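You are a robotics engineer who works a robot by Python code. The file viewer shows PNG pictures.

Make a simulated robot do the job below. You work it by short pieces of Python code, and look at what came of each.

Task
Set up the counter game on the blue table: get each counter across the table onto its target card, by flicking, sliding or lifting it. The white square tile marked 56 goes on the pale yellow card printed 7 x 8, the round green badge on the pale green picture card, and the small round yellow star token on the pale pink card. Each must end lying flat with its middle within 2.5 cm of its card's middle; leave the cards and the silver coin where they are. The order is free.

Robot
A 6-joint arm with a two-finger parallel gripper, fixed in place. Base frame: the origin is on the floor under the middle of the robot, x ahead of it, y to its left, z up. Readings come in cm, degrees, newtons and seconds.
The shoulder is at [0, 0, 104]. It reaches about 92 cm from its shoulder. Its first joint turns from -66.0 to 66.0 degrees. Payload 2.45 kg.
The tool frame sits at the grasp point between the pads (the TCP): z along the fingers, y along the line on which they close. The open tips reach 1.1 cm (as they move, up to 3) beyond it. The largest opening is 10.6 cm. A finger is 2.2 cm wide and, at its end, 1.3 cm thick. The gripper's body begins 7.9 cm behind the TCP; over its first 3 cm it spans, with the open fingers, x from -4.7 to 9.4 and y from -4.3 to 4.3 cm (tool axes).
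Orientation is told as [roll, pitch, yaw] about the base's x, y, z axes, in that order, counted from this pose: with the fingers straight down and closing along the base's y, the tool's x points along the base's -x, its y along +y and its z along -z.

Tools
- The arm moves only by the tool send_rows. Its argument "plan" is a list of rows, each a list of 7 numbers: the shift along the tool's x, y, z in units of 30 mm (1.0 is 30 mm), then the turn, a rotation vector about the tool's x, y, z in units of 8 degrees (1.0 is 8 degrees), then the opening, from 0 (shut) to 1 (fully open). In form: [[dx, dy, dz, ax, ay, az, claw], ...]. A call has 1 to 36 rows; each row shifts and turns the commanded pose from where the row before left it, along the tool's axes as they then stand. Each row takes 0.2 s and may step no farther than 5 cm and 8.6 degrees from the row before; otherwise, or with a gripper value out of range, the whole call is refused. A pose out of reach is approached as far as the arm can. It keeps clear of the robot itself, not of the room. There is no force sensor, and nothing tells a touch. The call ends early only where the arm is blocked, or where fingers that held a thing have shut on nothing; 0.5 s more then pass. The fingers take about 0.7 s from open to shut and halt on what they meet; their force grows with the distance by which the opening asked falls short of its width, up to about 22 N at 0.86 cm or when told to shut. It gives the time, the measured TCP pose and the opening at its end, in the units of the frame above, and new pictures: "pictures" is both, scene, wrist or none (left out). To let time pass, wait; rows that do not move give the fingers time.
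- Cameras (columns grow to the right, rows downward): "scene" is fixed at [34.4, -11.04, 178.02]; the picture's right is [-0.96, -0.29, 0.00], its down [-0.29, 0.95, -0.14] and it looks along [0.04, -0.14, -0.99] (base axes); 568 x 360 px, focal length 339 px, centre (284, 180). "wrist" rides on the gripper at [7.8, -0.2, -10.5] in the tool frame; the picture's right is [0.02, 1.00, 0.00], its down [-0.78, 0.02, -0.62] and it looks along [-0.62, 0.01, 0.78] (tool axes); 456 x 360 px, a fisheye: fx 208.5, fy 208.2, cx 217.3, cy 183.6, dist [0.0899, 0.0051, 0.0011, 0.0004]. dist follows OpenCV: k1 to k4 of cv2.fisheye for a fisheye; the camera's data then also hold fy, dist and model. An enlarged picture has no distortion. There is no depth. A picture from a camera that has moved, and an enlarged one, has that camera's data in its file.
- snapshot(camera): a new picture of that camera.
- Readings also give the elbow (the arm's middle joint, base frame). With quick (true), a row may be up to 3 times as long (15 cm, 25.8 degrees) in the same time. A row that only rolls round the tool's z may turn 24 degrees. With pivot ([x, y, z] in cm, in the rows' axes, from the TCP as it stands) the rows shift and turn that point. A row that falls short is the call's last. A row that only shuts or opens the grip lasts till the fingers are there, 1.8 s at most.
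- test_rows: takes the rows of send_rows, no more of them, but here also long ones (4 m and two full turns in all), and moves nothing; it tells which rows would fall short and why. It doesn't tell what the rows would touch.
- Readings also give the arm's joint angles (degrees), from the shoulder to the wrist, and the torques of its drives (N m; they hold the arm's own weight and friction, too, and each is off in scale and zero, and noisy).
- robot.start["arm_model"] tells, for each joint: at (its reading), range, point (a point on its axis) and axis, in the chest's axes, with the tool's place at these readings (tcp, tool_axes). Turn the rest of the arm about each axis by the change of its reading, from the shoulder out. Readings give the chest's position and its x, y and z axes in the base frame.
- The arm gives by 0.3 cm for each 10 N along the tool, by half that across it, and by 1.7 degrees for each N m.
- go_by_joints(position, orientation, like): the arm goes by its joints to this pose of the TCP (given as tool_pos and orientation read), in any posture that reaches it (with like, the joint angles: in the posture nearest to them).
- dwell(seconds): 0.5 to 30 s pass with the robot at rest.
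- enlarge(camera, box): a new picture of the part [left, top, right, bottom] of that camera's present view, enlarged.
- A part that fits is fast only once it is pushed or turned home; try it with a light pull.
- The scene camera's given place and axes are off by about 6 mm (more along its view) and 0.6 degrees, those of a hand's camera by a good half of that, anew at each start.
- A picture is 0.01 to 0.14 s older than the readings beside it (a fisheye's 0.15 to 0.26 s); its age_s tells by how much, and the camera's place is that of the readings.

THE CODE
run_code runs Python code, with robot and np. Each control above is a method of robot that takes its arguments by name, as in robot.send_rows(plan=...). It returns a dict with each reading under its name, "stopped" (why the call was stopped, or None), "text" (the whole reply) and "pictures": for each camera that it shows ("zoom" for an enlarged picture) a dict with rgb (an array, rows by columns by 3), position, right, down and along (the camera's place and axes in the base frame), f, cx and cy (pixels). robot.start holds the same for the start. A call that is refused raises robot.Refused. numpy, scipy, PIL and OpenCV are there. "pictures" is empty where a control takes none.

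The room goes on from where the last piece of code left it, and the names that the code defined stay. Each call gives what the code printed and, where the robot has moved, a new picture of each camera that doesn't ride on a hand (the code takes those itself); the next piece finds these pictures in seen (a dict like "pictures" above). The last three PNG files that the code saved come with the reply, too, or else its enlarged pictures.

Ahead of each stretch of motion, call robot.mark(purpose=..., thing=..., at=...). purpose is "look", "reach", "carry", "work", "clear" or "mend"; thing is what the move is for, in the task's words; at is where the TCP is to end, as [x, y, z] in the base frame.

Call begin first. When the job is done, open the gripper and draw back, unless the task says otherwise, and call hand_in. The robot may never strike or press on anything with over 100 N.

Request:
begin()

```text
The code runs in /workdir/runs/start0.
t: 0.0
tool_pos: [31.59, -8.61, 100.15]
orientation: [0.0, -0.2, 0.0]
width: 10.61
joint angles: [15.3, -6.0, 0.0, 115.3, 0.0, 89.9, -15.3]
joint torques: [-0.38, -6.94, -0.06, -7.81, 0.06, 0.1, 0.12]
elbow: [-3.08, 1.01, 135.01]
chest position: [-0.02, -0.07, 103.94]
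chest axes: [[1.0, 0.0004, 0.0], [-0.0004, 1.0, 0.0], [0.0, 0.0, 1.0]]
at 0 s; pictures: scene
```

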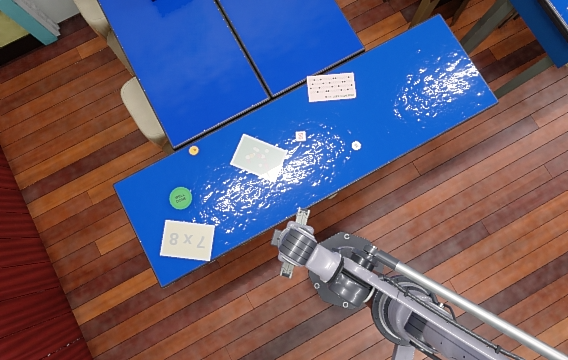

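```python
print({k:v for k,v in robot.start.items() if k not in('pictures',)})
print({k:{a:b for a,b in v.items() if a!='rgb'} for k,v in robot.start['pictures'].items()})
r=robot.enlarge(camera='scene',box=[140,130,260,270])
r2=robot.enlarge(camera='scene',box=[220,60,380,190])
r3=robot.snapshot(camera='wrist')
from PIL import Image
Image.fromarray(r['pictures']['zoom']['rgb']).save('a.png')
Image.fromarray(r2['pictures']['zoom']['rgb']).save('b.png')
Image.fromarray(r3['pictures']['wrist']['rgb']).save('c.png')
for q in (r,r2,r3): print({k:{a:b for a,b in v.items() if a!='rgb'} for k,v in q['pictures'].items()}, [v['rgb'].shape for v in q['pictures'].values()])
```

```text
{'stopped': None, 'text': 't: 0.0\ntool_pos: [31.59, -8.61, 100.15]\norientation: [0.0, -0.2, 0.0]\nwidth: 10.61\njoint angles: [15.3, -6.0, 0.0, 115.3, 0.0, 89.9, -15.3]\njoint torques: [-0.38, -6.94, -0.06, -7.81, 0.06, 0.1, 0.12]\nelbow: [-3.08, 1.01, 135.01]\nchest position: [-0.02, -0.07, 103.94]\nchest axes: [[1.0, 0.0004, 0.0], [-0.0004, 1.0, 0.0], [0.0, 0.0, 1.0]]', 't': 0.0, 'tool_pos': [31.59, -8.61, 100.15], 'orientation': [0.0, -0.2, 0.0], 'width': 10.61, 'joint angles': [15.3, -6.0, 0.0, 115.3, 0.0, 89.9, -15.3], 'joint torques': [-0.38, -6.94, -0.06, -7.81, 0.06, 0.1, 0.12], 'elbow': [-3.08, 1.01, 135.01], 'chest position': [-0.02, -0.07, 103.94], 'chest axes': [[1.0, 0.0004, 0.0], [-0.0004, 1.0, 0.0], [0.0, 0.0, 1.0]], 'arm_model': {'at': [15.33, -5.96, 0.0, 115.33, -0.03, 89.94, -15.3], 'range': [[-64.0, 64.0], [-52.0, 84.0], [0.0, 0.0], [28.0, 167.0], [-164.0, 164.0], [-115.0, 115.0], [-172.0, 172.0]], 'point': [[0.0, 0.0, -11.5], [0.0, 0.0, 0.0], [-0.94, 0.26, 9.31], [-3.12, 0.86, 31.03], [21.98, -6.03, 18.71], [31.63, -8.67, 18.71], [31.63, -8.67, 12.31]], 'axis': [[0.0, 0.0, -1.0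], [0.0, 0.0, 0.0], [0.0, 0.0, 0.0], [0.0, 0.0, 0.0], [0.9644, -0.2644, 0.0], [0.2644, 0.9644, -0.0006], [0.0009, -0.0008, -1.0]], 'slides': [False, False, False, False, False, False, False], 'tcp': [31.65, -8.69, -3.89], 'tool_axes': [[-1.0, 0.0005, -0.0009], [0.0005, 1.0, -0.0008], [0.0009, -0.0008, -1.0]]}}
{'scene': {'position': array([ 34.4 , -11.04, 178.02]), 'right': array([-0.957 , -0.2899,  0.    ]), 'down': array([-0.2869,  0.9472, -0.1433]), 'along': array([ 0.0416, -0.1372, -0.9897]), 'f': 338.6, 'cx': 284.0, 'cy': 180.0, 'age_s': 0.054}, 'wrist': {'position': array([ 23.75,  -8.9 , 110.5 ]), 'right': array([-0.0219,  0.9998, -0.0013]), 'down': array([0.782, 0.018, 0.623]), 'along': array([ 0.6229,  0.0127, -0.7821]), 'f': 208.5, 'cx': 217.3, 'cy': 183.6, 'fy': 208.2, 'dist': array([0.0899, 0.0051, 0.0011, 0.0004]), 'model': 'fisheye', 'age_s': 0.187}}
{'zoom': {'position': array([ 34.4 , -11.04, 178.02]), 'right': array([-0.957 , -0.2899,  0.    ]), 'down': array([-0.2869,  0.9472, -0.1433]), 'along': array([ 0.0416, -0.1372, -0.9897]), 'f': 870.7, 'cx': 500.0, 'cy': 128.6, 'age_s': 0.054}} [(360, 568, 3)]
{'zoom': {'position': array([ 34.4 , -11.04, 178.02]), 'right': array([-0.957 , -0.2899,  0.    ]), 'down': array([-0.2869,  0.9472, -0.1433]), 'along': array([ 0.0416, -0.1372, -0.9897]), 'f': 937.7, 'cx': 239.7, 'cy': 332.3, 'age_s': 0.054}} [(360, 568, 3)]
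{'wrist': {'position': array([ 23.75,  -8.9 , 110.5 ]), 'right': array([-0.0219,  0.9998, -0.0013]), 'down': array([0.782, 0.018, 0.623]), 'along': array([ 0.6229,  0.0127, -0.7821]), 'f': 208.5, 'cx': 217.3, 'cy': 183.6, 'fy': 208.2, 'dist': array([0.0899, 0.0051, 0.0011, 0.0004]), 'model': 'fisheye', 'age_s': 0.187}} [(360, 456, 3)]
at 0 s; pictures: a.png, b.png, c.png
```

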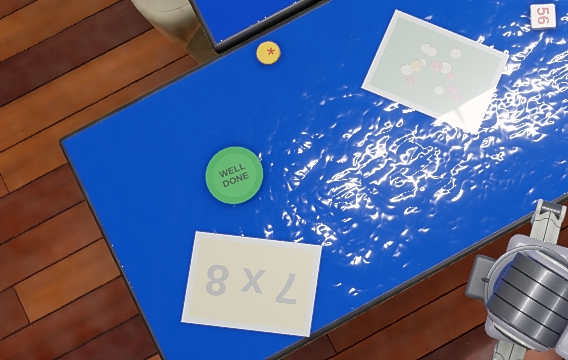

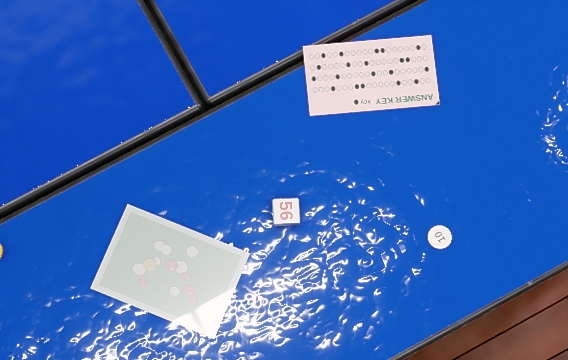

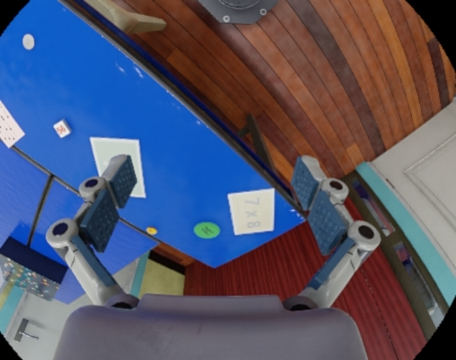

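```python
import cv2
def cam(p): return {a:b for a,b in p.items() if a!='rgb'}
def zoom(camera,c,w=95):
    h=w*360/(568 if camera=='scene' else 456)
    return robot.enlarge(camera=camera,box=[c[0]-w/2,c[1]-h/2,c[0]+w/2,c[1]+h/2])['pictures']['zoom']
Z={}
for n,c in dict(badge=(180,197),star=(194,151),tile=(300,136),coin=(356,146),yel=(187,240),grn=(259,157),pink=(331,88)).items():
    Z[n]=zoom('scene',c,95)
    print(n,cam(Z[n]))
def sheet(ims,name,cols=2):
    ims=list(ims)
    while len(ims)%cols: ims.append(np.zeros_like(ims[0]))
    Image.fromarray(np.vstack([np.hstack(ims[i:i+cols]) for i in range(0,len(ims),cols)])).save(name)
sheet([Z[n]['rgb'] for n in ('badge','star','tile','coin')],'a.png')
sheet([Z[n]['rgb'] for n in ('yel','grn','pink')],'b.png')
W={}
for n,c in dict(badge=(206,230),star=(152,231),tile=(62,128),coin=(40,42)).items():
    W[n]=zoom('wrist',c,60)
    print(n,cam(W[n]))
sheet([W[n]['rgb'] for n in ('badge','star','tile','coin')],'c.png')
```

```text
badge {'position': array([ 34.4 , -11.04, 178.02]), 'right': array([-0.957 , -0.2899,  0.    ]), 'down': array([-0.2869,  0.9472, -0.1433]), 'along': array([ 0.0416, -0.1372, -0.9897]), 'f': 2024.5, 'cx': 905.8, 'cy': 78.4, 'age_s': 0.054}
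star {'position': array([ 34.4 , -11.04, 178.02]), 'right': array([-0.957 , -0.2899,  0.    ]), 'down': array([-0.2869,  0.9472, -0.1433]), 'along': array([ 0.0416, -0.1372, -0.9897]), 'f': 2024.5, 'cx': 822.1, 'cy': 353.4, 'age_s': 0.054}
tile {'position': array([ 34.4 , -11.04, 178.02]), 'right': array([-0.957 , -0.2899,  0.    ]), 'down': array([-0.2869,  0.9472, -0.1433]), 'along': array([ 0.0416, -0.1372, -0.9897]), 'f': 2024.5, 'cx': 188.3, 'cy': 443.1, 'age_s': 0.054}
coin {'position': array([ 34.4 , -11.04, 178.02]), 'right': array([-0.957 , -0.2899,  0.    ]), 'down': array([-0.2869,  0.9472, -0.1433]), 'along': array([ 0.0416, -0.1372, -0.9897]), 'f': 2024.5, 'cx': -146.5, 'cy': 383.3, 'age_s': 0.054}
yel {'position': array([ 34.4 , -11.04, 178.02]), 'right': array([-0.957 , -0.2899,  0.    ]), 'down': array([-0.2869,  0.9472, -0.1433]), 'along': array([ 0.0416, -0.1372, -0.9897]), 'f': 2024.5, 'cx': 864.0, 'cy': -178.7, 'age_s': 0.054}
grn {'position': array([ 34.4 , -11.04, 178.02]), 'right': array([-0.957 , -0.2899,  0.    ]), 'down': array([-0.2869,  0.9472, -0.1433]), 'along': array([ 0.0416, -0.1372, -0.9897]), 'f': 2024.5, 'cx': 433.5, 'cy': 317.5, 'age_s': 0.054}
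pink {'position': array([ 34.4 , -11.04, 178.02]), 'right': array([-0.957 , -0.2899,  0.    ]), 'down': array([-0.2869,  0.9472, -0.1433]), 'along': array([ 0.0416, -0.1372, -0.9897]), 'f': 2024.5, 'cx': 3.0, 'cy': 730.1, 'age_s': 0.054}
badge {'position': array([ 23.75,  -8.9 , 110.5 ]), 'right': array([-0.0219,  0.9998, -0.0013]), 'down': array([0.782, 0.018, 0.623]), 'along': array([ 0.6229,  0.0127, -0.7821]), 'f': 1528.7, 'cx': 314.6, 'cy': -123.1, 'age_s': 0.187}
star {'position': array([ 23.75,  -8.9 , 110.5 ]), 'right': array([-0.0219,  0.9998, -0.0013]), 'down': array([0.782, 0.018, 0.623]), 'along': array([ 0.6229,  0.0127, -0.7821]), 'f': 1400.2, 'cx': 695.4, 'cy': -112.4, 'age_s': 0.187}
tile {'position': array([ 23.75,  -8.9 , 110.5 ]), 'right': array([-0.0219,  0.9998, -0.0013]), 'down': array([0.782, 0.018, 0.623]), 'along': array([ 0.6229,  0.0127, -0.7821]), 'f': 929.6, 'cx': 1072.4, 'cy': 536.1, 'age_s': 0.187}
coin {'position': array([ 23.75,  -8.9 , 110.5 ]), 'right': array([-0.0219,  0.9998, -0.0013]), 'down': array([0.782, 0.018, 0.623]), 'along': array([ 0.6229,  0.0127, -0.7821]), 'f': 317.6, 'cx': 681.0, 'cy': 681.0, 'age_s': 0.187}
at 0 s; pictures: a.png, b.png, c.png
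```

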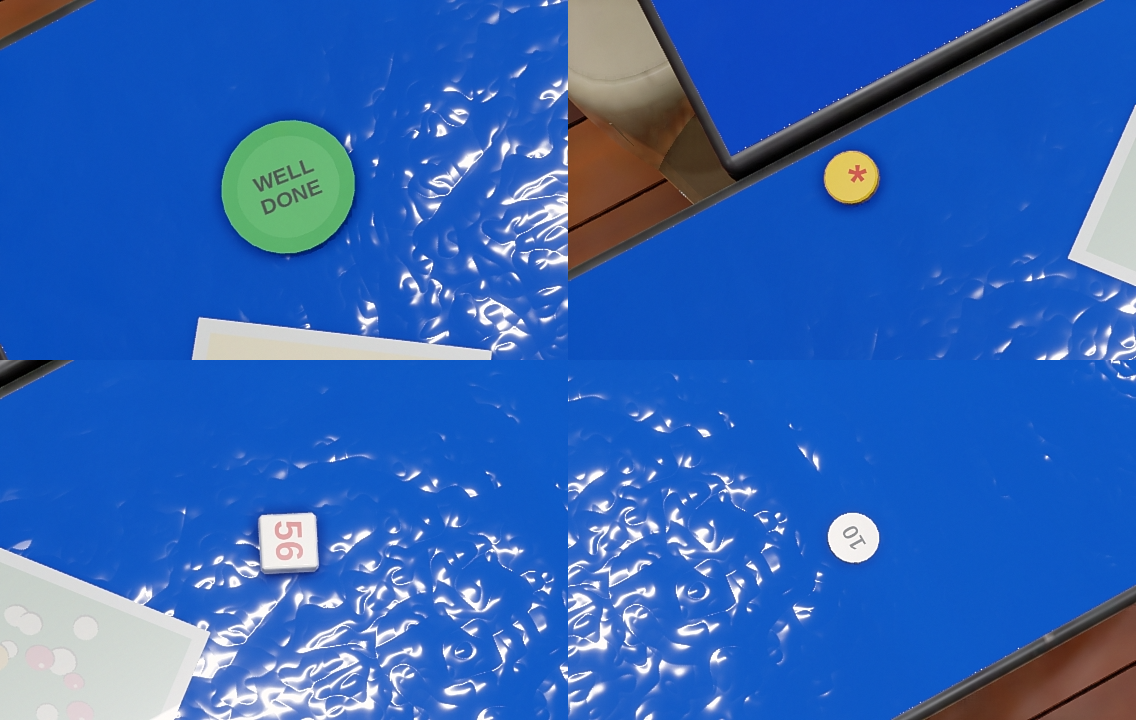

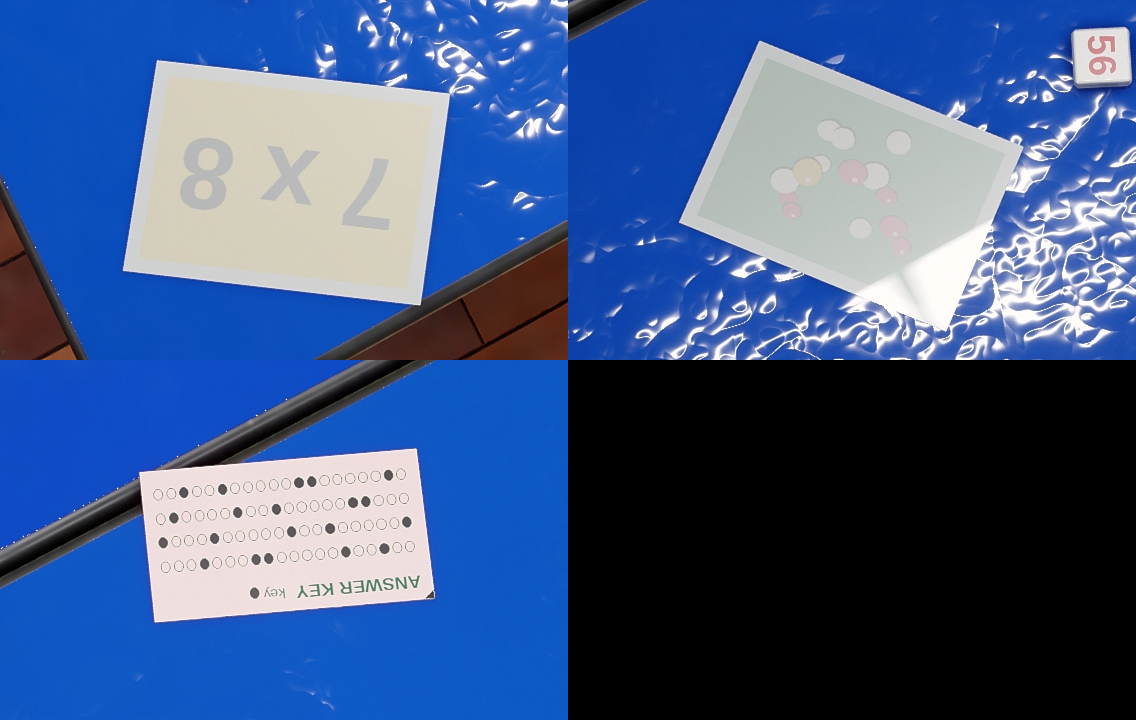

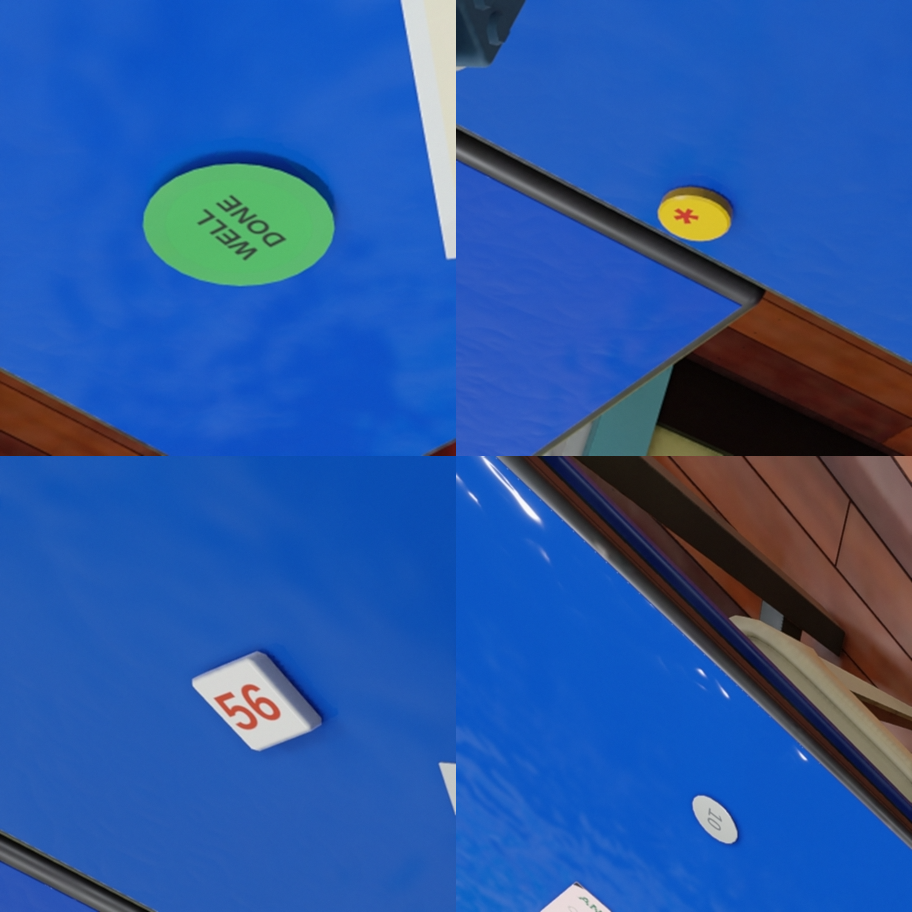

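```python
def ray(p,u,v):
    if p.get('model')=='fisheye':
        K=np.array([[p['f'],0,p['cx']],[0,p['fy'],p['cy']],[0,0,1]])
        x,y=cv2.fisheye.undistortPoints(np.array([[[u,v]]],float),K,np.array(p['dist']))[0,0]
    else:
        x=(u-p['cx'])/p['f']; y=(v-p['cy'])/p.get('fy',p['f'])
    d=p['along']+x*p['right']+y*p['down']
    return np.array(p['position'],float),d/np.linalg.norm(d)
def tri(rs):
    A=0;b=0
    for o,d in rs:
        M=np.eye(3)-np.outer(d,d);A=A+M;b=b+M@o
    x=np.linalg.solve(A,b)
    return x,[round(float(np.linalg.norm(np.cross(x-o,d))),2) for o,d in rs]
def onz(p,u,v,z):
    o,d=ray(p,u,v);return o+d*(z-o[2])/d[2]
def proj(p,X):
    d=np.array(X)-p['position']; z=d@p['along']; x=d@p['right']/z;y=d@p['down']/z
    if p.get('model')=='fisheye':
        r=np.hypot(x,y);th=np.arctan(r);k=p['dist'];td=th*(1+k[0]*th**2+k[1]*th**4+k[2]*th**6+k[3]*th**8)
        return np.array([p['cx']+p['f']*x*td/r,p['cy']+p['fy']*y*td/r])
    return np.array([p['cx']+p['f']*x,p['cy']+p['f']*y])
np.set_printoptions(precision=2,suppress=True)
for n,s,w in [('badge',(288,187),(239,224)),('star',(283,177),(239,218)),('tile',(288,181),(249,252)),('coin',(286,178),(259,363))]:
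    print(n,tri([ray(Z[n],*s),ray(W[n],*w)]))
W['yel']=zoom('wrist',(251,212),80)
W['grn']=zoom('wrist',(118,168),100)
W['pink']=zoom('wrist',(30,125),60)
sheet([W[n]['rgb'] for n in ('yel','grn','pink')],'c.png')
```

```text
badge (array([ 66.97, -10.74,  75.95]), [0.08, 0.08])
star (array([ 68.  , -25.81,  76.  ]), [0.12, 0.12])
tile (array([ 37.77, -39.63,  76.58]), [0.08, 0.08])
coin (array([ 20.43, -42.02,  75.65]), [0.07, 0.07])
at 0 s; pictures: c.png
```

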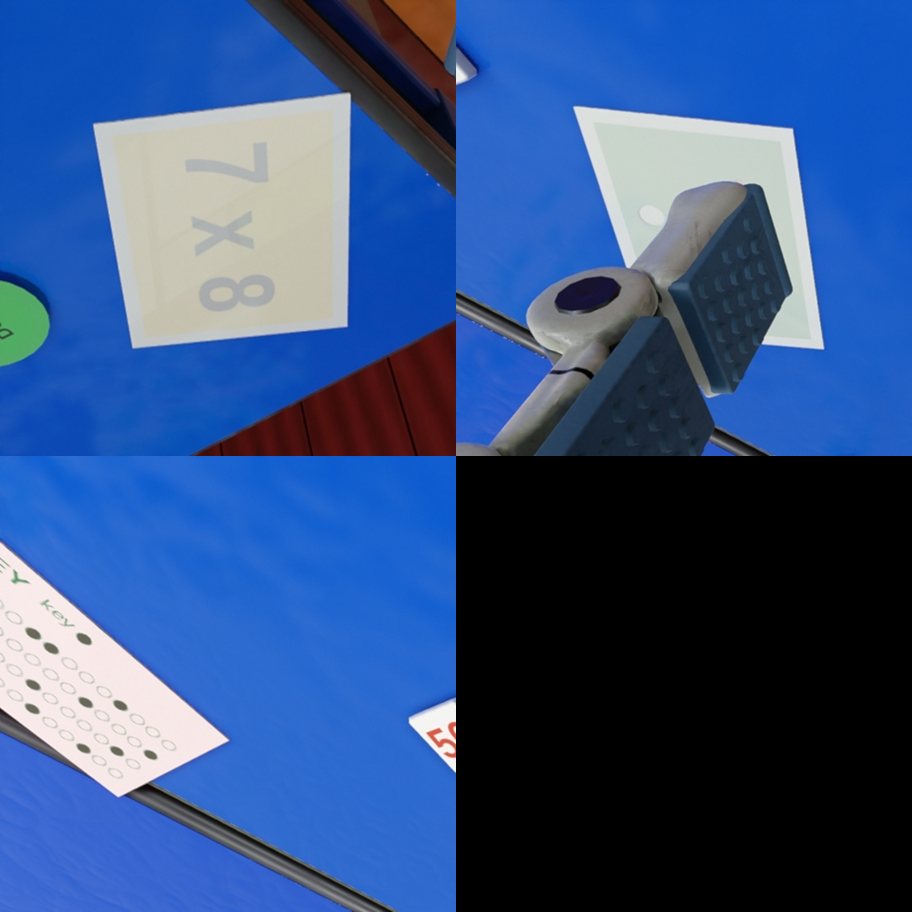

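```python
pairs={'yel':[((157,60),(133,348)),((450,93),(93,124)),((421,305),(351,93)),((123,270),(347,326))],
'grn':[((454,147),(117,106)),((378,331),(337,128)),((111,222),(368,349))],
'pink':[((155,262),(230,284)),((139,112),(119,341))]}
for n,pp in pairs.items():
    for s,w in pp: print(n,tri([ray(Z[n],*s),ray(W[n],*w)]))
zt=75.4
C={'yel':[(157,60),(450,93),(421,305),(123,270)],'grn':[(191,41),(454,147),(378,331),(111,222)],'pink':[(139,112),(417,88),(435,238),(155,262)]}
for n,c in C.items():
    P=np.array([onz(Z[n],*q,zt) for q in c]);print(n,P.mean(0),np.linalg.norm(P-np.roll(P,1,0),axis=1)); print(P)
print('badge',np.linalg.norm(onz(Z['badge'],222,190,76)-onz(Z['badge'],355,184,76)))
print('star',np.linalg.norm(onz(Z['star'],256,177,76)-onz(Z['star'],309,177,76)))
T=np.array([onz(Z['tile'],*q,76.4) for q in [(259,154),(316,152),(318,209),(261,212)]]);print(T,np.linalg.norm(T-np.roll(T,1,0),axis=1))
S=robot.start['pictures']['scene']
for q in [(113,185),(162,287),(498,102),(440,14)]: print('table',onz(S,*q,zt))
W['badge2']=zoom('wrist',(206,230),36);W['star2']=zoom('wrist',(152,231),36);W['tile2']=zoom('wrist',(62,128),36)
sheet([W[n]['rgb'] for n in ('badge2','star2','tile2')],'c.png')
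sheet([zoom('scene',c,40)['rgb'] for c in ((180,198),(194,151),(300,136),(178,150))],'a.png')
```

```text
yel (array([69.17, -3.22, 75.66]), [0.12, 0.12])
yel (array([54.57, -5.95, 75.61]), [0.09, 0.09])
yel (array([52.6 ,  4.29, 75.73]), [0.09, 0.09])
yel (array([67.28,  6.99, 75.63]), [0.11, 0.11])
grn (array([ 40.3 , -34.05,  75.62]), [0.04, 0.04])
grn (array([ 41.27, -23.69,  75.51]), [0.08, 0.08])
grn (array([ 56.06, -25.08,  75.64]), [0.1, 0.1])
pink (array([ 38.37, -51.47,  75.56]), [0.12, 0.12])
pink (array([ 41.53, -59.25,  75.62]), [0.11, 0.11])
yel [60.99  0.45 75.4 ] [10.42 14.89 10.46 14.94]
[[69.26 -3.32 75.4 ]
 [54.62 -6.04 75.4 ]
 [52.69  4.25 75.4 ]
 [67.38  6.93 75.4 ]]
grn [ 48.16 -29.67  75.4 ] [10.4  14.86 10.39 14.91]
[[ 55.07 -35.56  75.4 ]
 [ 40.29 -34.12  75.4 ]
 [ 41.23 -23.77  75.4 ]
 [ 56.07 -25.21  75.4 ]]
pink [ 32.92 -58.3   75.4 ] [ 8.44 15.    8.46 14.94]
[[ 41.44 -59.41  75.4 ]
 [ 27.54 -65.04  75.4 ]
 [ 24.42 -57.18  75.4 ]
 [ 38.27 -51.59  75.4 ]]
badge 6.71303294008304
star 2.7329400560653623
[[ 39.55 -40.67  76.4 ]
 [ 36.76 -41.63  76.4 ]
 [ 35.81 -38.74  76.4 ]
 [ 38.57 -37.74  76.4 ]] [3.09 2.95 3.03 2.95]
table [88.27 -8.64 75.4 ]
table [63.72 15.39 75.4 ]
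table [-18.93 -68.82  75.4 ]
table [  5.53 -93.09  75.4 ]
at 0 s; pictures: c.png, a.png
```

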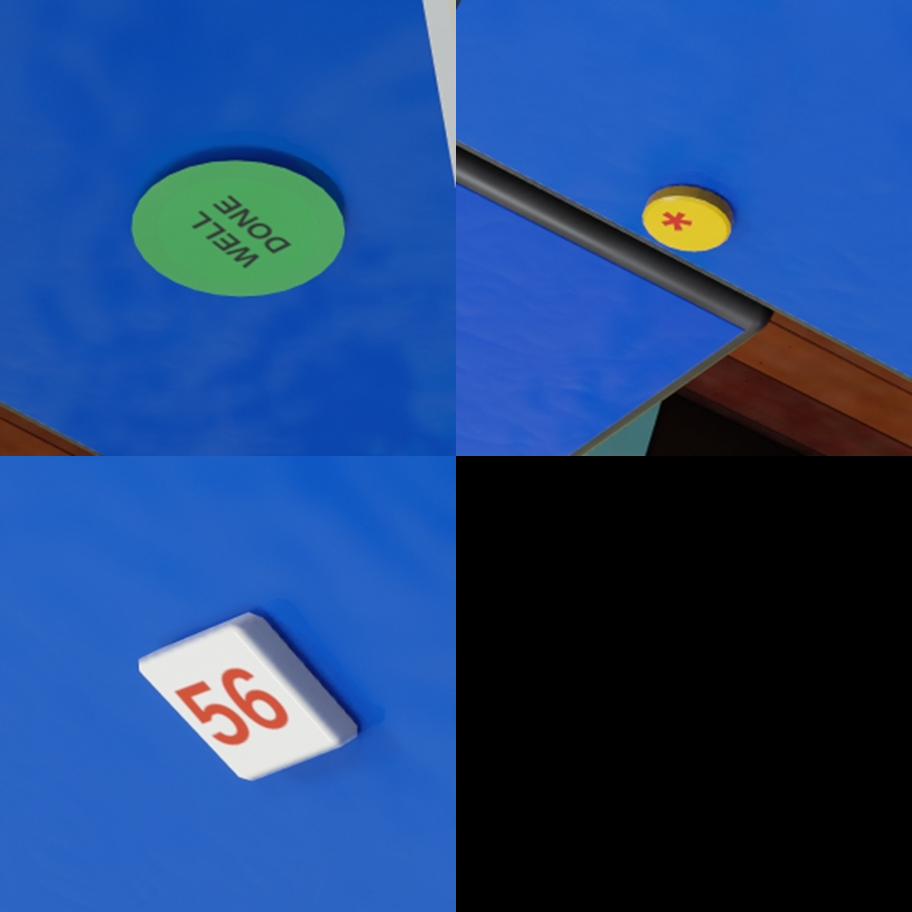

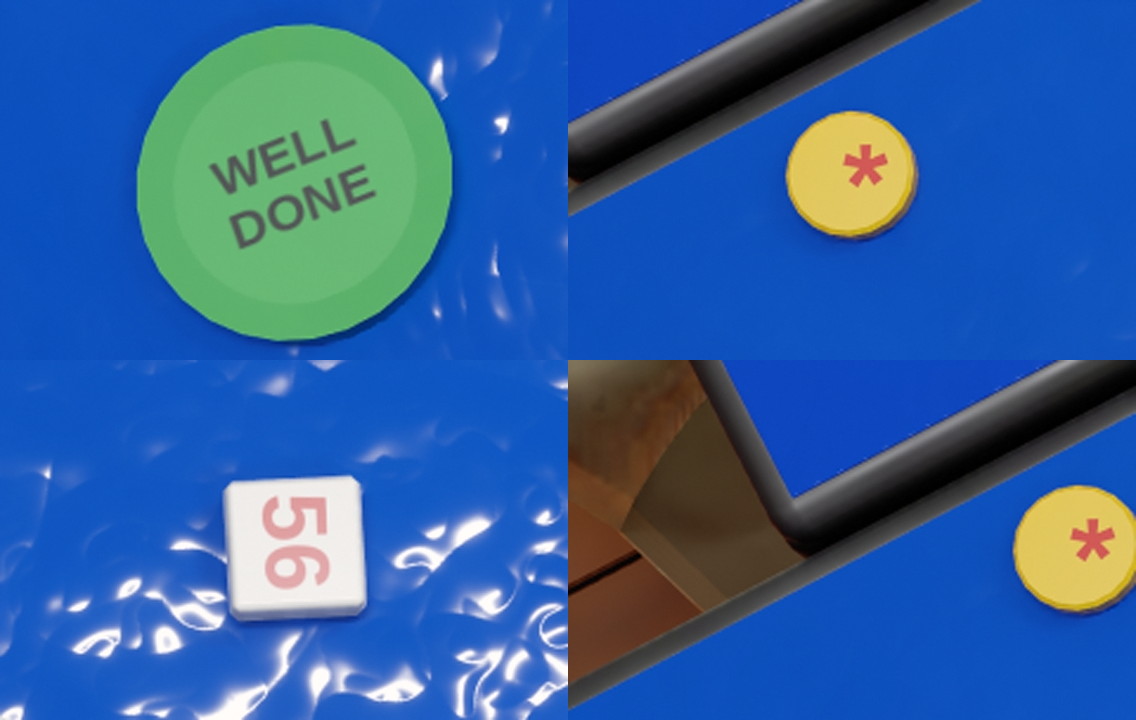

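```python
F0={'L':zoom('wrist',(105,205),120),'R':zoom('wrist',(335,205),120),'Lt':zoom('wrist',(120,180),60),'Rt':zoom('wrist',(310,180),60)}
sheet([F0[n]['rgb'] for n in F0],'c.png')
for n in F0: print(n,cam(F0[n]))
```

```text
L {'position': array([ 23.75,  -8.9 , 110.5 ]), 'right': array([-0.02,  1.  , -0.  ]), 'down': array([0.78, 0.02, 0.62]), 'along': array([ 0.62,  0.01, -0.78]), 'f': 592.3, 'cx': 607.2, 'cy': 151.0, 'age_s': 0.187}
R {'position': array([ 23.75,  -8.9 , 110.5 ]), 'right': array([-0.02,  1.  , -0.  ]), 'down': array([0.78, 0.02, 0.62]), 'along': array([ 0.62,  0.01, -0.78]), 'f': 577.7, 'cx': -163.6, 'cy': 151.9, 'age_s': 0.187}
Lt {'position': array([ 23.75,  -8.9 , 110.5 ]), 'right': array([-0.02,  1.  , -0.  ]), 'down': array([0.78, 0.02, 0.62]), 'along': array([ 0.62,  0.01, -0.78]), 'f': 1328.1, 'cx': 895.9, 'cy': 253.2, 'age_s': 0.187}
Rt {'position': array([ 23.75,  -8.9 , 110.5 ]), 'right': array([-0.02,  1.  , -0.  ]), 'down': array([0.78, 0.02, 0.62]), 'along': array([ 0.62,  0.01, -0.78]), 'f': 1348.2, 'cx': -414.7, 'cy': 253.6, 'age_s': 0.187}
at 0 s; pictures: c.png
```

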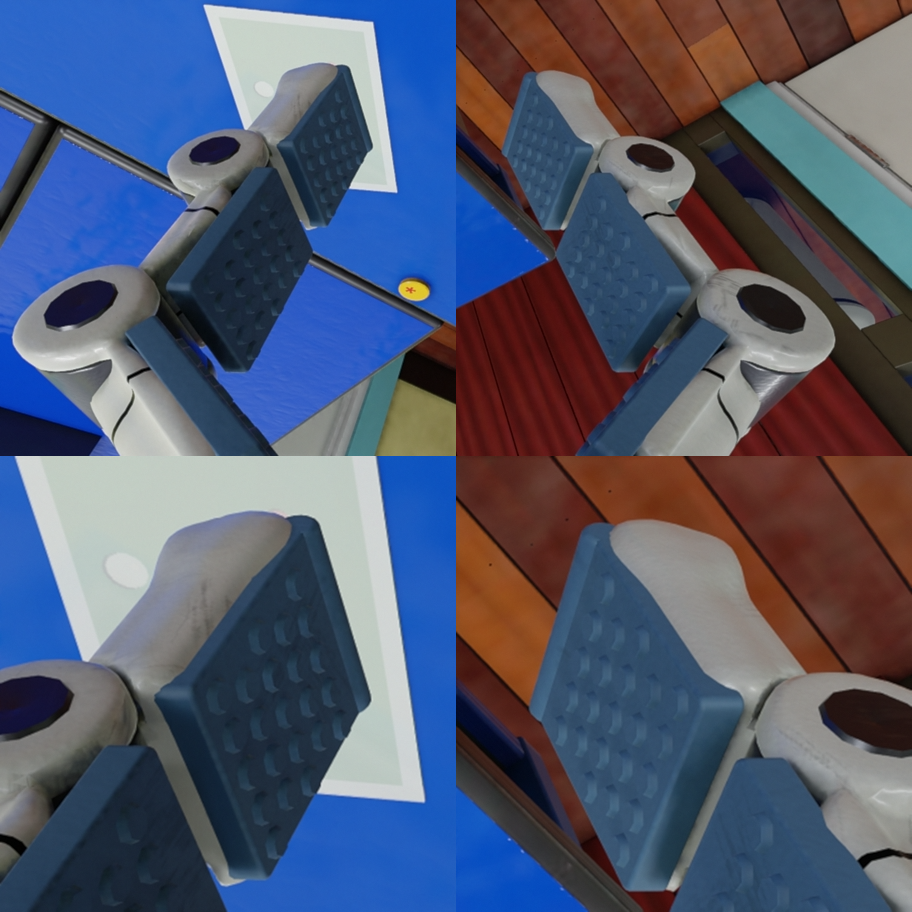

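```python
from scipy.spatial.transform import Rotation as Rot, Slerp
R0=np.diag([-1.,1,-1])
def Rof(o): return Rot.from_euler('xyz',o,degrees=True).as_matrix()@R0
def totool(p,st):
    R=Rof(st['orientation']);q=dict(p)
    q['position']=R.T@(p['position']-np.array(st['tool_pos']))
    for k in('right','down','along'): q[k]=R.T@p[k]
    return q
st0=robot.start
print(cam(totool(F0['Lt'],st0)))
def ony(p,u,v,y):
    o,d=ray(p,u,v);return o+d*(y-o[1])/d[1]
def sym(pl,a,pr,b,w):
    o1,d1=ray(pl,*a);o2,d2=ray(pr,*b)
    return tri([(o1+[0,w/2,0],d1),(o2-[0,w/2,0],d2)])
L=totool(F0['Lt'],st0);Rr=totool(F0['Rt'],st0)
for a,b in [((316,62),(128,69)),((371,245),(75,256)),((192,243),(262,250)),((268,420),(170,432))]:
    print(ony(L,*a,-5.3),ony(Rr,*b,5.3),sym(L,a,Rr,b,10.61))
```

```text
{'position': array([  7.8 ,  -0.29, -10.38]), 'right': array([0.02, 1.  , 0.  ]), 'down': array([-0.78,  0.02, -0.62]), 'along': array([-0.62,  0.01,  0.78]), 'f': 1328.1, 'cx': 895.9, 'cy': 253.2, 'age_s': 0.187}
[ 1.73 -5.3  -0.12] [0.98 5.3  1.4 ] (array([ 1.35, -0.35,  0.64]), [0.06, 0.06])
[-0.37 -5.3  -0.06] [-1.32  5.3   1.28] (array([-0.85, -0.31,  0.61]), [0.04, 0.04])
[ 1.74 -5.3  -2.74] [ 1.21  5.3  -1.83] (array([ 1.47, -0.27, -2.28]), [0.07, 0.07])
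[-0.18 -5.3  -2.65] [-1.1   5.3  -1.62] (array([-0.64, -0.31, -2.13]), [0.05, 0.05])
at 0 s; pictures: none, as the robot has not moved
```

```python
def Rt(yaw,tilt=0): # tilt: fingers lean outward along the yaw heading
    return Rot.from_euler('z',yaw,degrees=True).as_matrix()@Rot.from_euler('y',-tilt,degrees=True).as_matrix()@R0
cmd=dict(p=np.array([31.6,-8.68,100.06]),R=Rof([0,-0.05,0]),w=10.6)
def bez(P,t):
    P=[np.array(p,float) for p in P]
    while len(P)>1: P=[(1-t)*a+t*b for a,b in zip(P[:-1],P[1:])]
    return P[0]
def mkrows(c,p,R=None,w=None,via=(),vmax=4.0,n=None,rs=(0,1),ws=(0,1)):
    R=c['R'] if R is None else R; w=c['w'] if w is None else w
    P=[c['p'],*via,p]; ts=np.linspace(0,1,400); pts=np.array([bez(P,t) for t in ts])
    s=np.r_[0,np.cumsum(np.linalg.norm(np.diff(pts,axis=0),axis=1))]
    rv=Rot.from_matrix(c['R'].T@R).as_rotvec(); ang=np.degrees(np.linalg.norm(rv))
    if n is None: n=int(max(2,np.ceil(1.5*s[-1]/vmax),np.ceil(1.5*ang/6/(rs[1]-rs[0]))))
    rows=[];pp=c['p'];Rp=c['R'];path=[]
    for i in range(1,n+1):
        u=i/n;u=u*u*(3-2*u)
        q=np.array([np.interp(u*s[-1],s,pts[:,k]) for k in range(3)]) if s[-1]>1e-6 else np.array(p,float)
        ur=np.clip((u-rs[0])/(rs[1]-rs[0]),0,1);uw=np.clip((u-ws[0])/(ws[1]-ws[0]),0,1)
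        Rn=c['R']@Rot.from_rotvec(rv*ur).as_matrix()
        rows.append([*(Rp.T@(q-pp)/3),*(np.degrees(Rot.from_matrix(Rp.T@Rn).as_rotvec())/8),float(np.clip((c['w']+(w-c['w'])*uw)/10.6,0,1))])
        pp=q;Rp=Rn;path.append(q)
    return [[float(x) for x in r] for r in rows],dict(p=np.array(p,float),R=R,w=w,path=np.array(path))
log=[]
def show(r): print({k:r[k] for k in('t','stopped','tool_pos','orientation','width','joint angles','joint torques')})
def send(rows,c,pictures='wrist'):
    global cmd,last
    r=robot.send_rows(plan=rows,pictures=pictures);cmd=c;last=r;log.append((c,r));show(r);print('cmd',c['p'],'err',np.array(r['tool_pos'])-c['p']);return r
def go(p,R=None,w=None,**k):
    return send(*mkrows(cmd,p,R,w,**k))
def test(seq):
    c=cmd;rows=[]
    for p,R in seq:
        rr,c=mkrows(c,p,R,n=1);rows+=rr
    return robot.test_rows(plan=rows)['text']
print(test([((37.7,-39.6,86),Rt(19)),((37.7,-39.6,78.5),Rt(19)),((61,0.5,78.5),Rt(0)),((67,-10.7,78),Rt(-9,4)),((48.2,-29.7,78),Rt(-20,4)),((67.8,-25.7,78.5),Rt(-20.8,15)),((32.8,-58.1,78.5),Rt(-60,15))]))
print(test([((67,-10.7,84),Rt(-9,3)),((67,-10.7,78),Rt(-9,2)),((67,-10.7,78),Rt(-9,0))]))
print(tri([ray(Z['star'],165,154),ray(W['star'],286,303)]))
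```

```text
every row is in reach
every row is in reach
(array([ 74.51, -25.24,  75.29]), [0.17, 0.17])
at 0 s; pictures: scene
```

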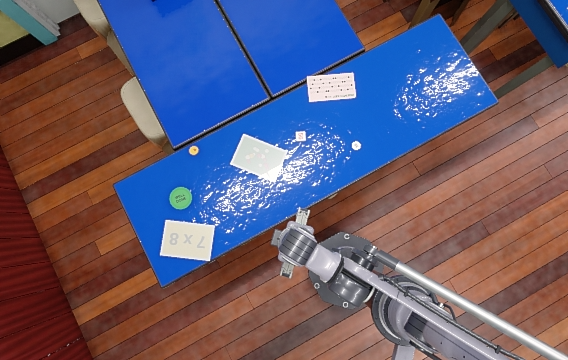

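```python
for t in (8,10,12,14): print(t,test([((67,-10.7,84),Rt(-9,3)),((68,-25.8,78.5),Rt(-20.8,t))]))
robot.mark(purpose='reach',thing='white square tile marked 56',at=[37.7,-39.65,78.5])
r=go((37.7,-39.65,83.5),Rt(19),4.6,via=[(37.7,-39.65,97)])
st1=r
P1=robot.snapshot(camera='wrist')['pictures']['wrist']
Image.fromarray(P1['rgb']).resize((912,720),Image.LANCZOS).save('a.png')
print(cam(P1))
def zw(X,w,P=None):
    P=P or robot.snapshot(camera='wrist')['pictures']['wrist']
    return zoom('wrist',proj(P,X),w)
def tp(st,q): return np.array(st['tool_pos'])+Rof(st['orientation'])@np.array(q,float)
V1={'tile':zw((37.7,-39.65,76.3),60,P1),'Lt':zw(tp(r,(0,-2.3,1.3)),70,P1),'Rt':zw(tp(r,(0,2.3,1.3)),70,P1),'grn':zw((42,-30,75.6),140,P1)}
sheet([V1[n]['rgb'] for n in V1],'b.png')
```

```text
8 would fall short: row 2 (row 2: joint 2 at its end (1 is at the shoulder); short by 1.1 cm and 1.0 degrees; no clear posture reaches the last pose from here; it does with the tool turned by [-5.0, -14.0, 0.0] degrees about the base axes)
10 every row is in reach
12 every row is in reach
14 every row is in reach
{'t': 3.4, 'stopped': None, 'tool_pos': [37.68, -39.71, 83.51], 'orientation': [0.0, 0.0, 19.0], 'width': 4.63, 'joint angles': [46.4, 47.5, 0.0, 131.1, 0.0, 90.0, -65.4], 'joint torques': [-0.35, -16.83, -0.19, -6.86, 0.03, 0.13, 0.16]}
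cmd [ 37.7  -39.65  83.5 ] err [-0.02 -0.06  0.01]
{'position': array([ 30.46, -42.35,  94.  ]), 'right': array([-0.35,  0.94, -0.  ]), 'down': array([0.73, 0.27, 0.62]), 'along': array([ 0.58,  0.21, -0.78]), 'f': 208.5, 'cx': 217.3, 'cy': 183.6, 'fy': 208.2, 'dist': array([0.09, 0.01, 0.  , 0.  ]), 'model': 'fisheye', 'age_s': 0.167}
at 3 s; pictures: scene, a.png, b.png
```

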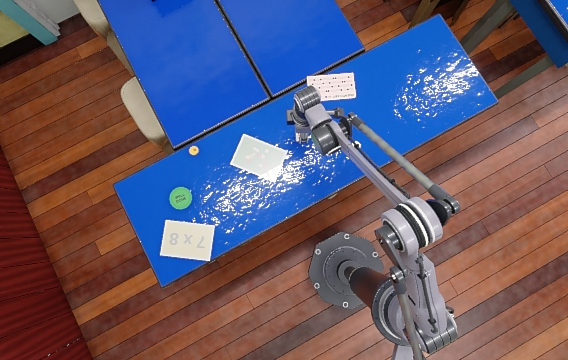

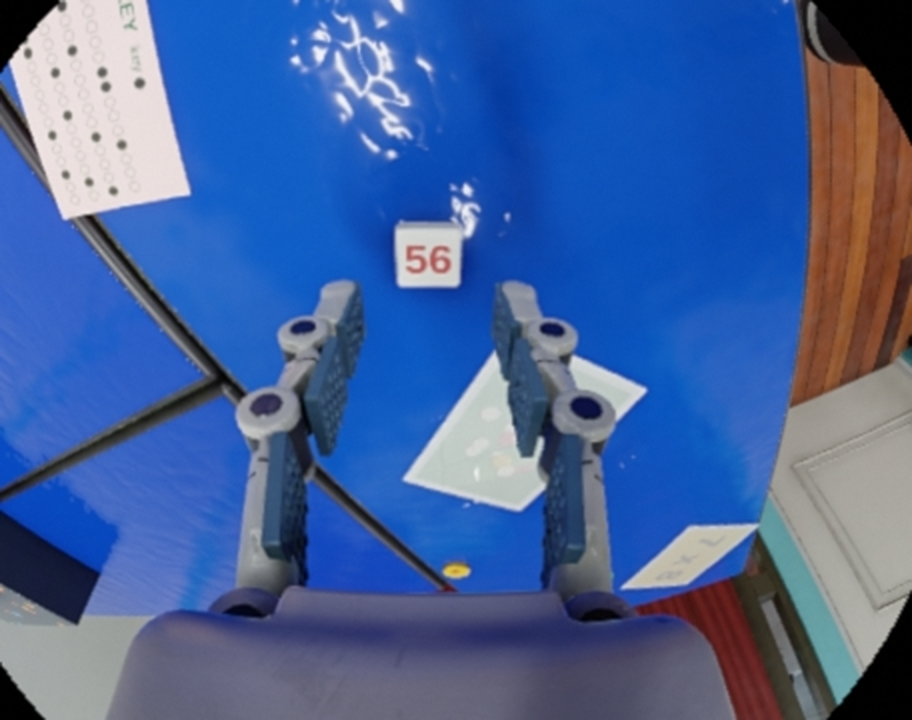

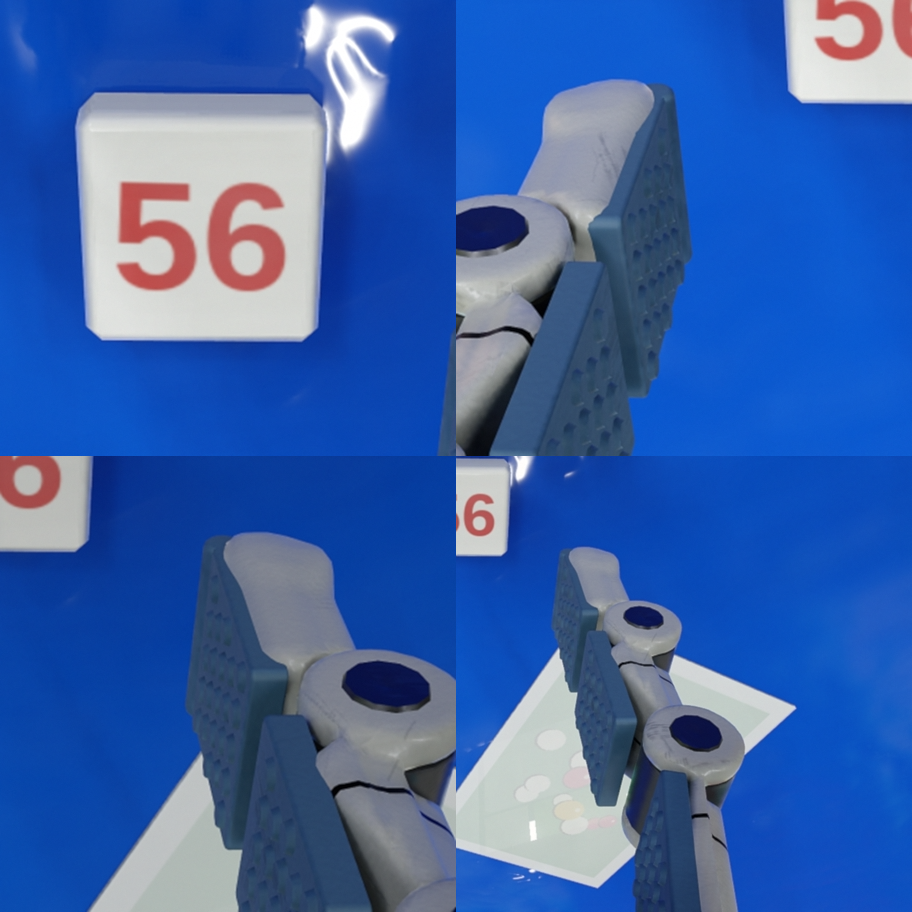

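```python
CT=np.array([7.8,-0.2,-10.5])
def totool2(p,R):
    q=dict(p);q['position']=CT.copy()
    for k in('right','down','along'): q[k]=R.T@p[k]
    return q
def onx(p,u,v,x):
    o,d=ray(p,u,v);return o+d*(x-o[0])/d[0]
np.set_printoptions(precision=3,suppress=True)
L1=totool2(V1['Lt'],Rt(19));R1=totool2(V1['Rt'],Rt(19))
print(cam(L1))
AX={k:L1[k] for k in('right','down','along')}
def tt(p):
    q=dict(p);q['position']=CT.copy();q.update(AX);return q
L=tt(F0['Lt']);Rr=tt(F0['Rt'])
for (a,b),(c,d) in zip([((316,62),(128,69)),((371,245),(75,256)),((192,243),(262,250)),((268,420),(170,432))],[((215,86),(205,82)),((236,259),(187,250)),((164,221),(252,215)),((190,396),(227,392))]):
    X=sym(L,a,Rr,b,10.61)[0]
    print(X,onx(L1,*c,X[0]),onx(R1,*d,X[0]),sym(L1,c,R1,d,4.62))
print('tile',tri([ray(V1['tile'],202,232),ray(W['tile2'],237,248)]))
print('grn',tri([ray(V1['grn'],340,250),ray(W['grn'],337,128)]),tri([ray(V1['grn'],141,432),ray(W['grn'],368,349)]))
V1['pink']=zw((38.5,-55,75.6),90,P1);V1['yel']=zw((58,-2,75.6),90,P1);V1['g1']=zw((41.3,-23.7,75.6),40,P1);V1['fing']=zoom('wrist',(214,190),220)
sheet([V1[n]['rgb'] for n in ('pink','yel','g1','fing')],'b.png')
```

```text
{'position': array([  7.8,  -0.2, -10.5]), 'right': array([0.022, 1.   , 0.001]), 'down': array([-0.783,  0.018, -0.622]), 'along': array([-0.621,  0.013,  0.783]), 'f': 1304.3, 'cx': 450.6, 'cy': 357.6, 'age_s': 0.167}
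[ 1.329 -0.259  0.507] [ 1.329 -2.6    2.272] [1.329 2.062 2.377] (array([ 1.387, -0.276,  2.208]), [0.02, 0.02])
[-0.874 -0.218  0.477] [-0.874 -2.545  2.225] [-0.874  2.105  2.399] (array([-0.814, -0.23 ,  2.222]), [0.05, 0.05])
[ 1.45  -0.178 -2.414] [ 1.45  -2.635 -0.604] [ 1.45   2.14  -0.471] (array([ 1.658, -0.257, -0.864]), [0.03, 0.03])
[-0.661 -0.217 -2.27 ] [-0.661 -2.63  -0.528] [-0.661  2.182 -0.458] (array([-0.323, -0.228, -0.893]), [0.02, 0.02])
tile (array([ 37.916, -39.917,  76.069]), [0.03, 0.03])
grn (array([ 41.436, -23.746,  75.205]), [0.02, 0.02]) (array([ 56.486, -25.173,  75.219]), [0.01, 0.01])
at 3 s; pictures: b.png
```

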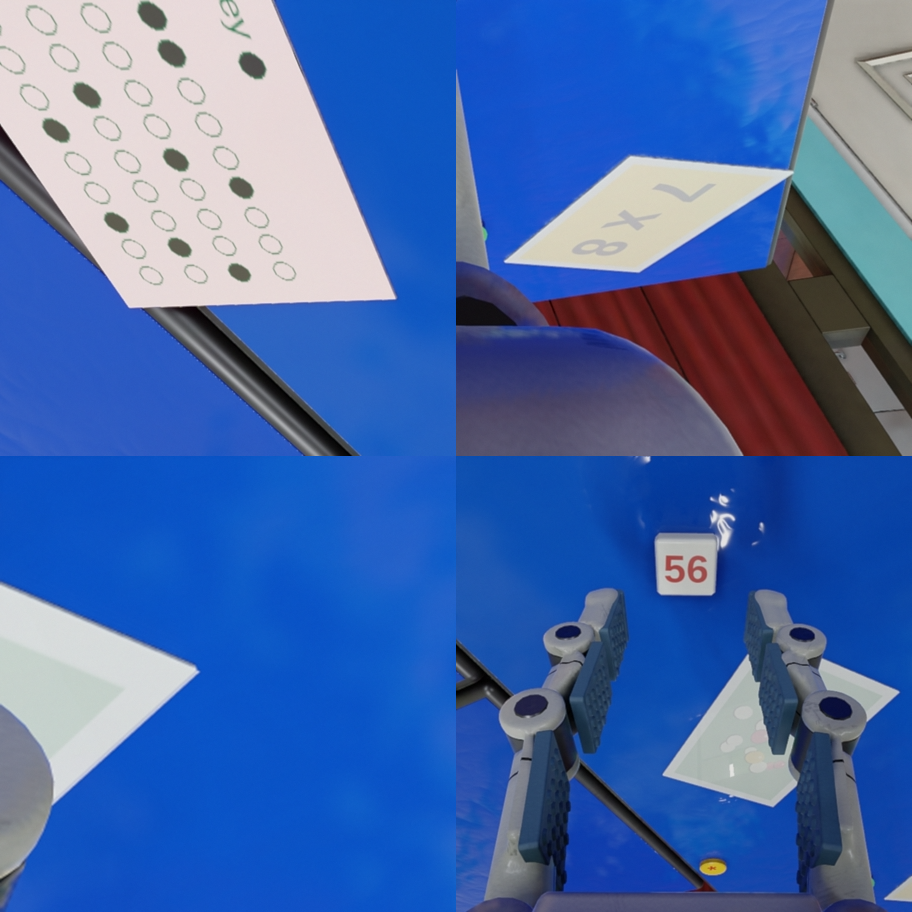

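```python
from scipy.optimize import least_squares
obs=[] # name, kind, pic, uv, toolR
def add(n,k,p,uv,R=None): obs.append((n,k,cam(p),uv,R))
for n,c in C.items():
    for i,q in enumerate(c): add(f'{n}{i}','s',Z[n],q)
for n,q in dict(yel0=(133,348),yel1=(93,124),yel2=(351,93),yel3=(347,326),grn1=(117,106),grn2=(337,128),grn3=(368,349),pink3=(230,284),pink0=(119,341)).items(): add(n,'w',W[n[:-1]],q,Rt(0))
for n,s,w in [('badge',(288,187),(239,224)),('star',(283,177),(239,218)),('tile',(288,181),(249,252)),('coin',(286,178),(259,363))]:
    add(n,'s',Z[n],s);add(n,'w',W[n],w,Rt(0))
for n,p,q in [('tile','tile',(202,232)),('grn2','g1',(199,215)),('grn3','grn',(141,432)),('grn0','fing',(207,318)),('pink3','pink',(396,299)),('pink0','pink',(129,308)),('yel0','yel',(47,262)),('yel1','yel',(175,156)),('yel2','yel',(338,172)),('yel3','yel',(182,272))]: add(n,'w',V1[p],q,Rt(19))
def corr(p,k,R,x):
    q=dict(p)
    if k=='s': dp=x[0:3];dR=Rot.from_rotvec(np.radians(x[3:6])).as_matrix()
    else: dp=R@x[6:9];dR=Rot.from_rotvec(R@np.radians(x[9:12])).as_matrix()
    q['position']=p['position']+dp
    for a in('right','down','along'): q[a]=dR@p[a]
    return q
def BA(verbose=True):
    names=sorted({o[0] for o in obs})
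    X0=np.array([onz([o for o in obs if o[0]==n][0][2],*[o for o in obs if o[0]==n][0][3],75.5) for n in names])
    def f(x):
        X=x[13:].reshape(-1,3);r=[]
        for n,k,p,uv,R in obs:
            o,d=ray(corr(p,k,R,x),*uv);v=X[names.index(n)]-o;D=np.linalg.norm(v)
            r+=list(np.cross(v,d)/(0.05 if k=='s' else 0.02+0.001*D))
        for i,n in enumerate(names):
            if n[-1].isdigit(): r.append((X[i,2]-x[12])/0.03)
        r+=list(x[0:3]/0.6)+list(x[3:6]/0.5)+list(x[6:9]/0.25)+list(x[9:12]/0.3)
        return np.array(r)
    s=least_squares(f,np.r_[np.zeros(12),75.3,X0.ravel()])
    sd=np.sqrt(np.diag(np.linalg.inv(s.jac.T@s.jac)))
    print('cost',s.cost,'scene',s.x[:6],'wrist',s.x[6:12],'z',s.x[12],'sd',sd[6:13])
    P=dict(zip(names,s.x[13:].reshape(-1,3)))
    if verbose:
        for n in names:
            if not n[-1].isdigit(): print(n,P[n])
        for n in C: print(n,np.mean([P[f'{n}{i}'] for i in range(4)],0))
    return s.x[:13],P
xb,PT=BA()
```

```text
cost 5.587631428262319 scene [-0.077 -0.133  0.64   0.125 -0.181  0.011] wrist [-0.028 -0.028  0.111 -0.067 -0.119  0.13 ] z 75.17281622915459 sd [0.222 0.215 0.233 0.07  0.123 0.145 0.255]
badge [ 67.592 -10.739  75.52 ]
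coin [ 20.491 -42.219  75.246]
star [ 68.586 -25.984  75.573]
tile [ 37.972 -39.923  76.019]
yel [61.494  0.667 75.172]
grn [ 48.528 -29.73   75.173]
pink [ 33.176 -58.557  75.173]
at 3 s; pictures: none, as the robot has not moved
```

```python
robot.mark(purpose='reach',thing='white square tile marked 56',at=[37.98,-39.68,78.15])
r=go((37.98,-39.68,78.15),n=5)
P2=r['pictures']['wrist'];print(cam(P2)['position'])
V2={'a':zoom('wrist',(214,160),110),'g':zw((48.5,-29.7,75.2),170)}
sheet([V2[n]['rgb'] for n in V2],'b.png')
```

```text
{'t': 4.8, 'stopped': None, 'tool_pos': [38.03, -39.74, 78.22], 'orientation': [0.0, 0.0, 19.0], 'width': 4.63, 'joint angles': [46.2, 54.7, 0.0, 137.4, -0.1, 90.0, -65.2], 'joint torques': [-0.38, -17.29, -0.11, -5.88, 0.02, 0.13, 0.1]}
cmd [ 37.98 -39.68  78.15] err [ 0.05 -0.06  0.07]
[ 30.6  -42.55  88.61]
at 5 s; pictures: scene, b.png
```

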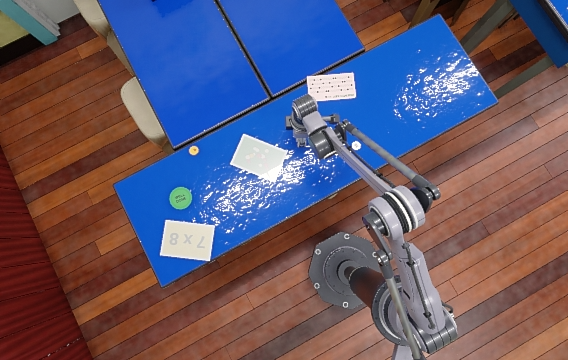

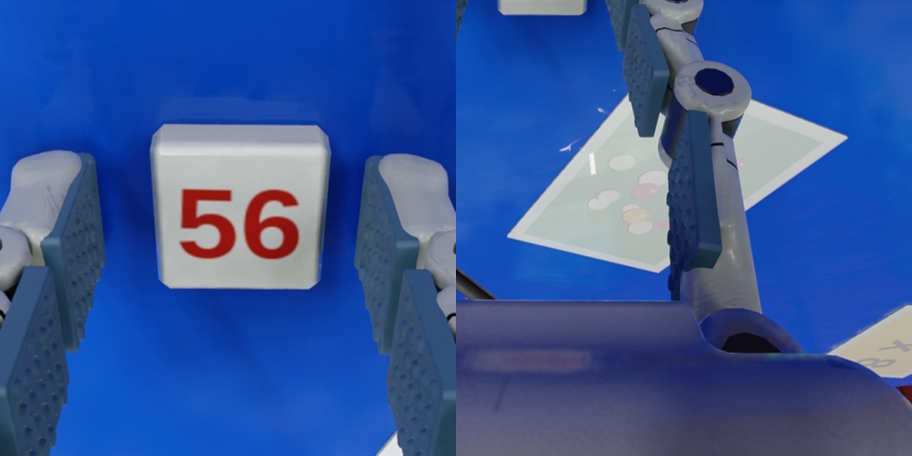

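```python
def avgz(c,w,n=4):
    ps=[zoom('wrist',c,w) for _ in range(n)];p=dict(ps[0]);p['rgbf']=np.mean([q['rgb'].astype(float) for q in ps],0);return p
def enh(p,g=8):
    a=cv2.GaussianBlur(p['rgbf'],(0,0),1.2);m=np.median(a.reshape(-1,3),0)
    e=np.clip((a[...,0]-m[0])*g+90,0,255).astype(np.uint8)
    out=np.dstack([e]*3);mask=(a[...,2]-a[...,1])<55
    out[mask]=p['rgb'][mask];return out
E2={'L':avgz((172,135),55),'R':avgz((255,135),55),'a':avgz((214,140),120)}
sheet([enh(E2[n]) for n in E2],'b.png')
```

```text
at 5 s; pictures: b.png
```

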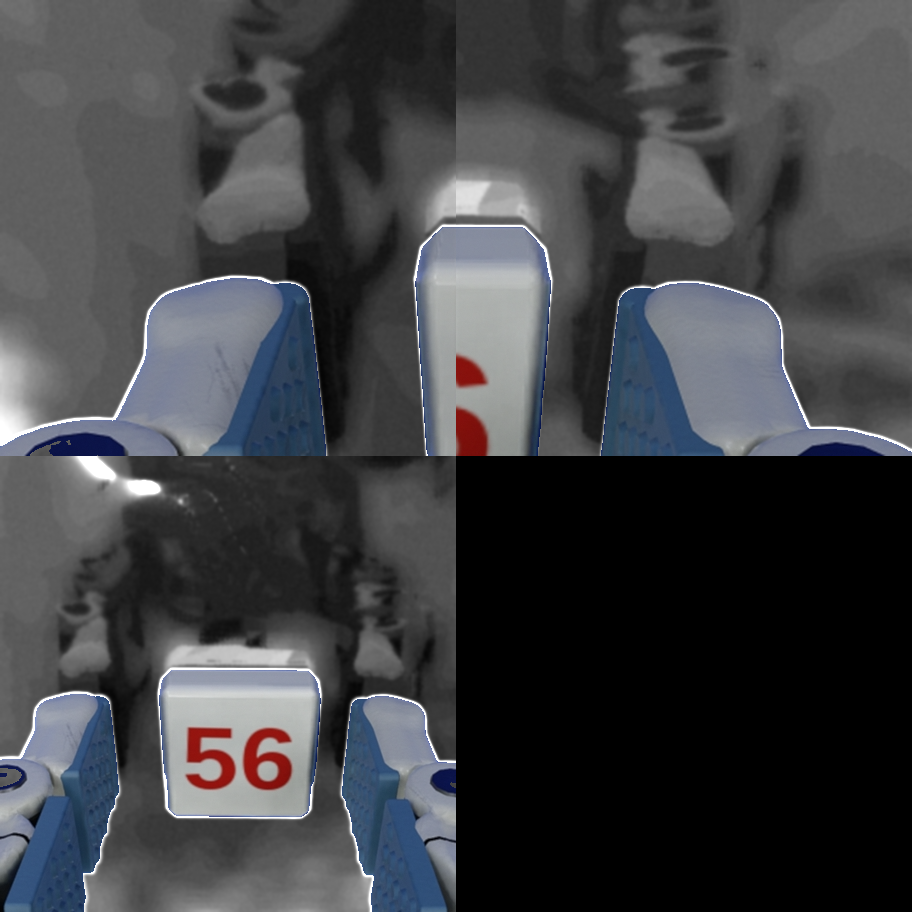

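```python
def grip(w,n=1):
    c=dict(cmd);c['w']=w
    return send([[0,0,0,0,0,0,w/10.6]]*n,c)
r=grip(2.3,2)
E3={'a':avgz((214,150),110)}
sheet([E3['a']['rgb'],enh(E3['a'])],'b.png')
```

```text
{'t': 6.0, 'stopped': None, 'tool_pos': [38.02, -39.74, 78.21], 'orientation': [0.0, 0.0, 19.0], 'width': 2.98, 'joint angles': [46.2, 54.7, 0.0, 137.4, -0.1, 90.0, -65.2], 'joint torques': [-0.51, -17.33, -0.07, -6.08, 0.03, 0.11, 0.13]}
cmd [ 37.98 -39.68  78.15] err [ 0.04 -0.06  0.06]
at 6 s; pictures: scene, b.png
```

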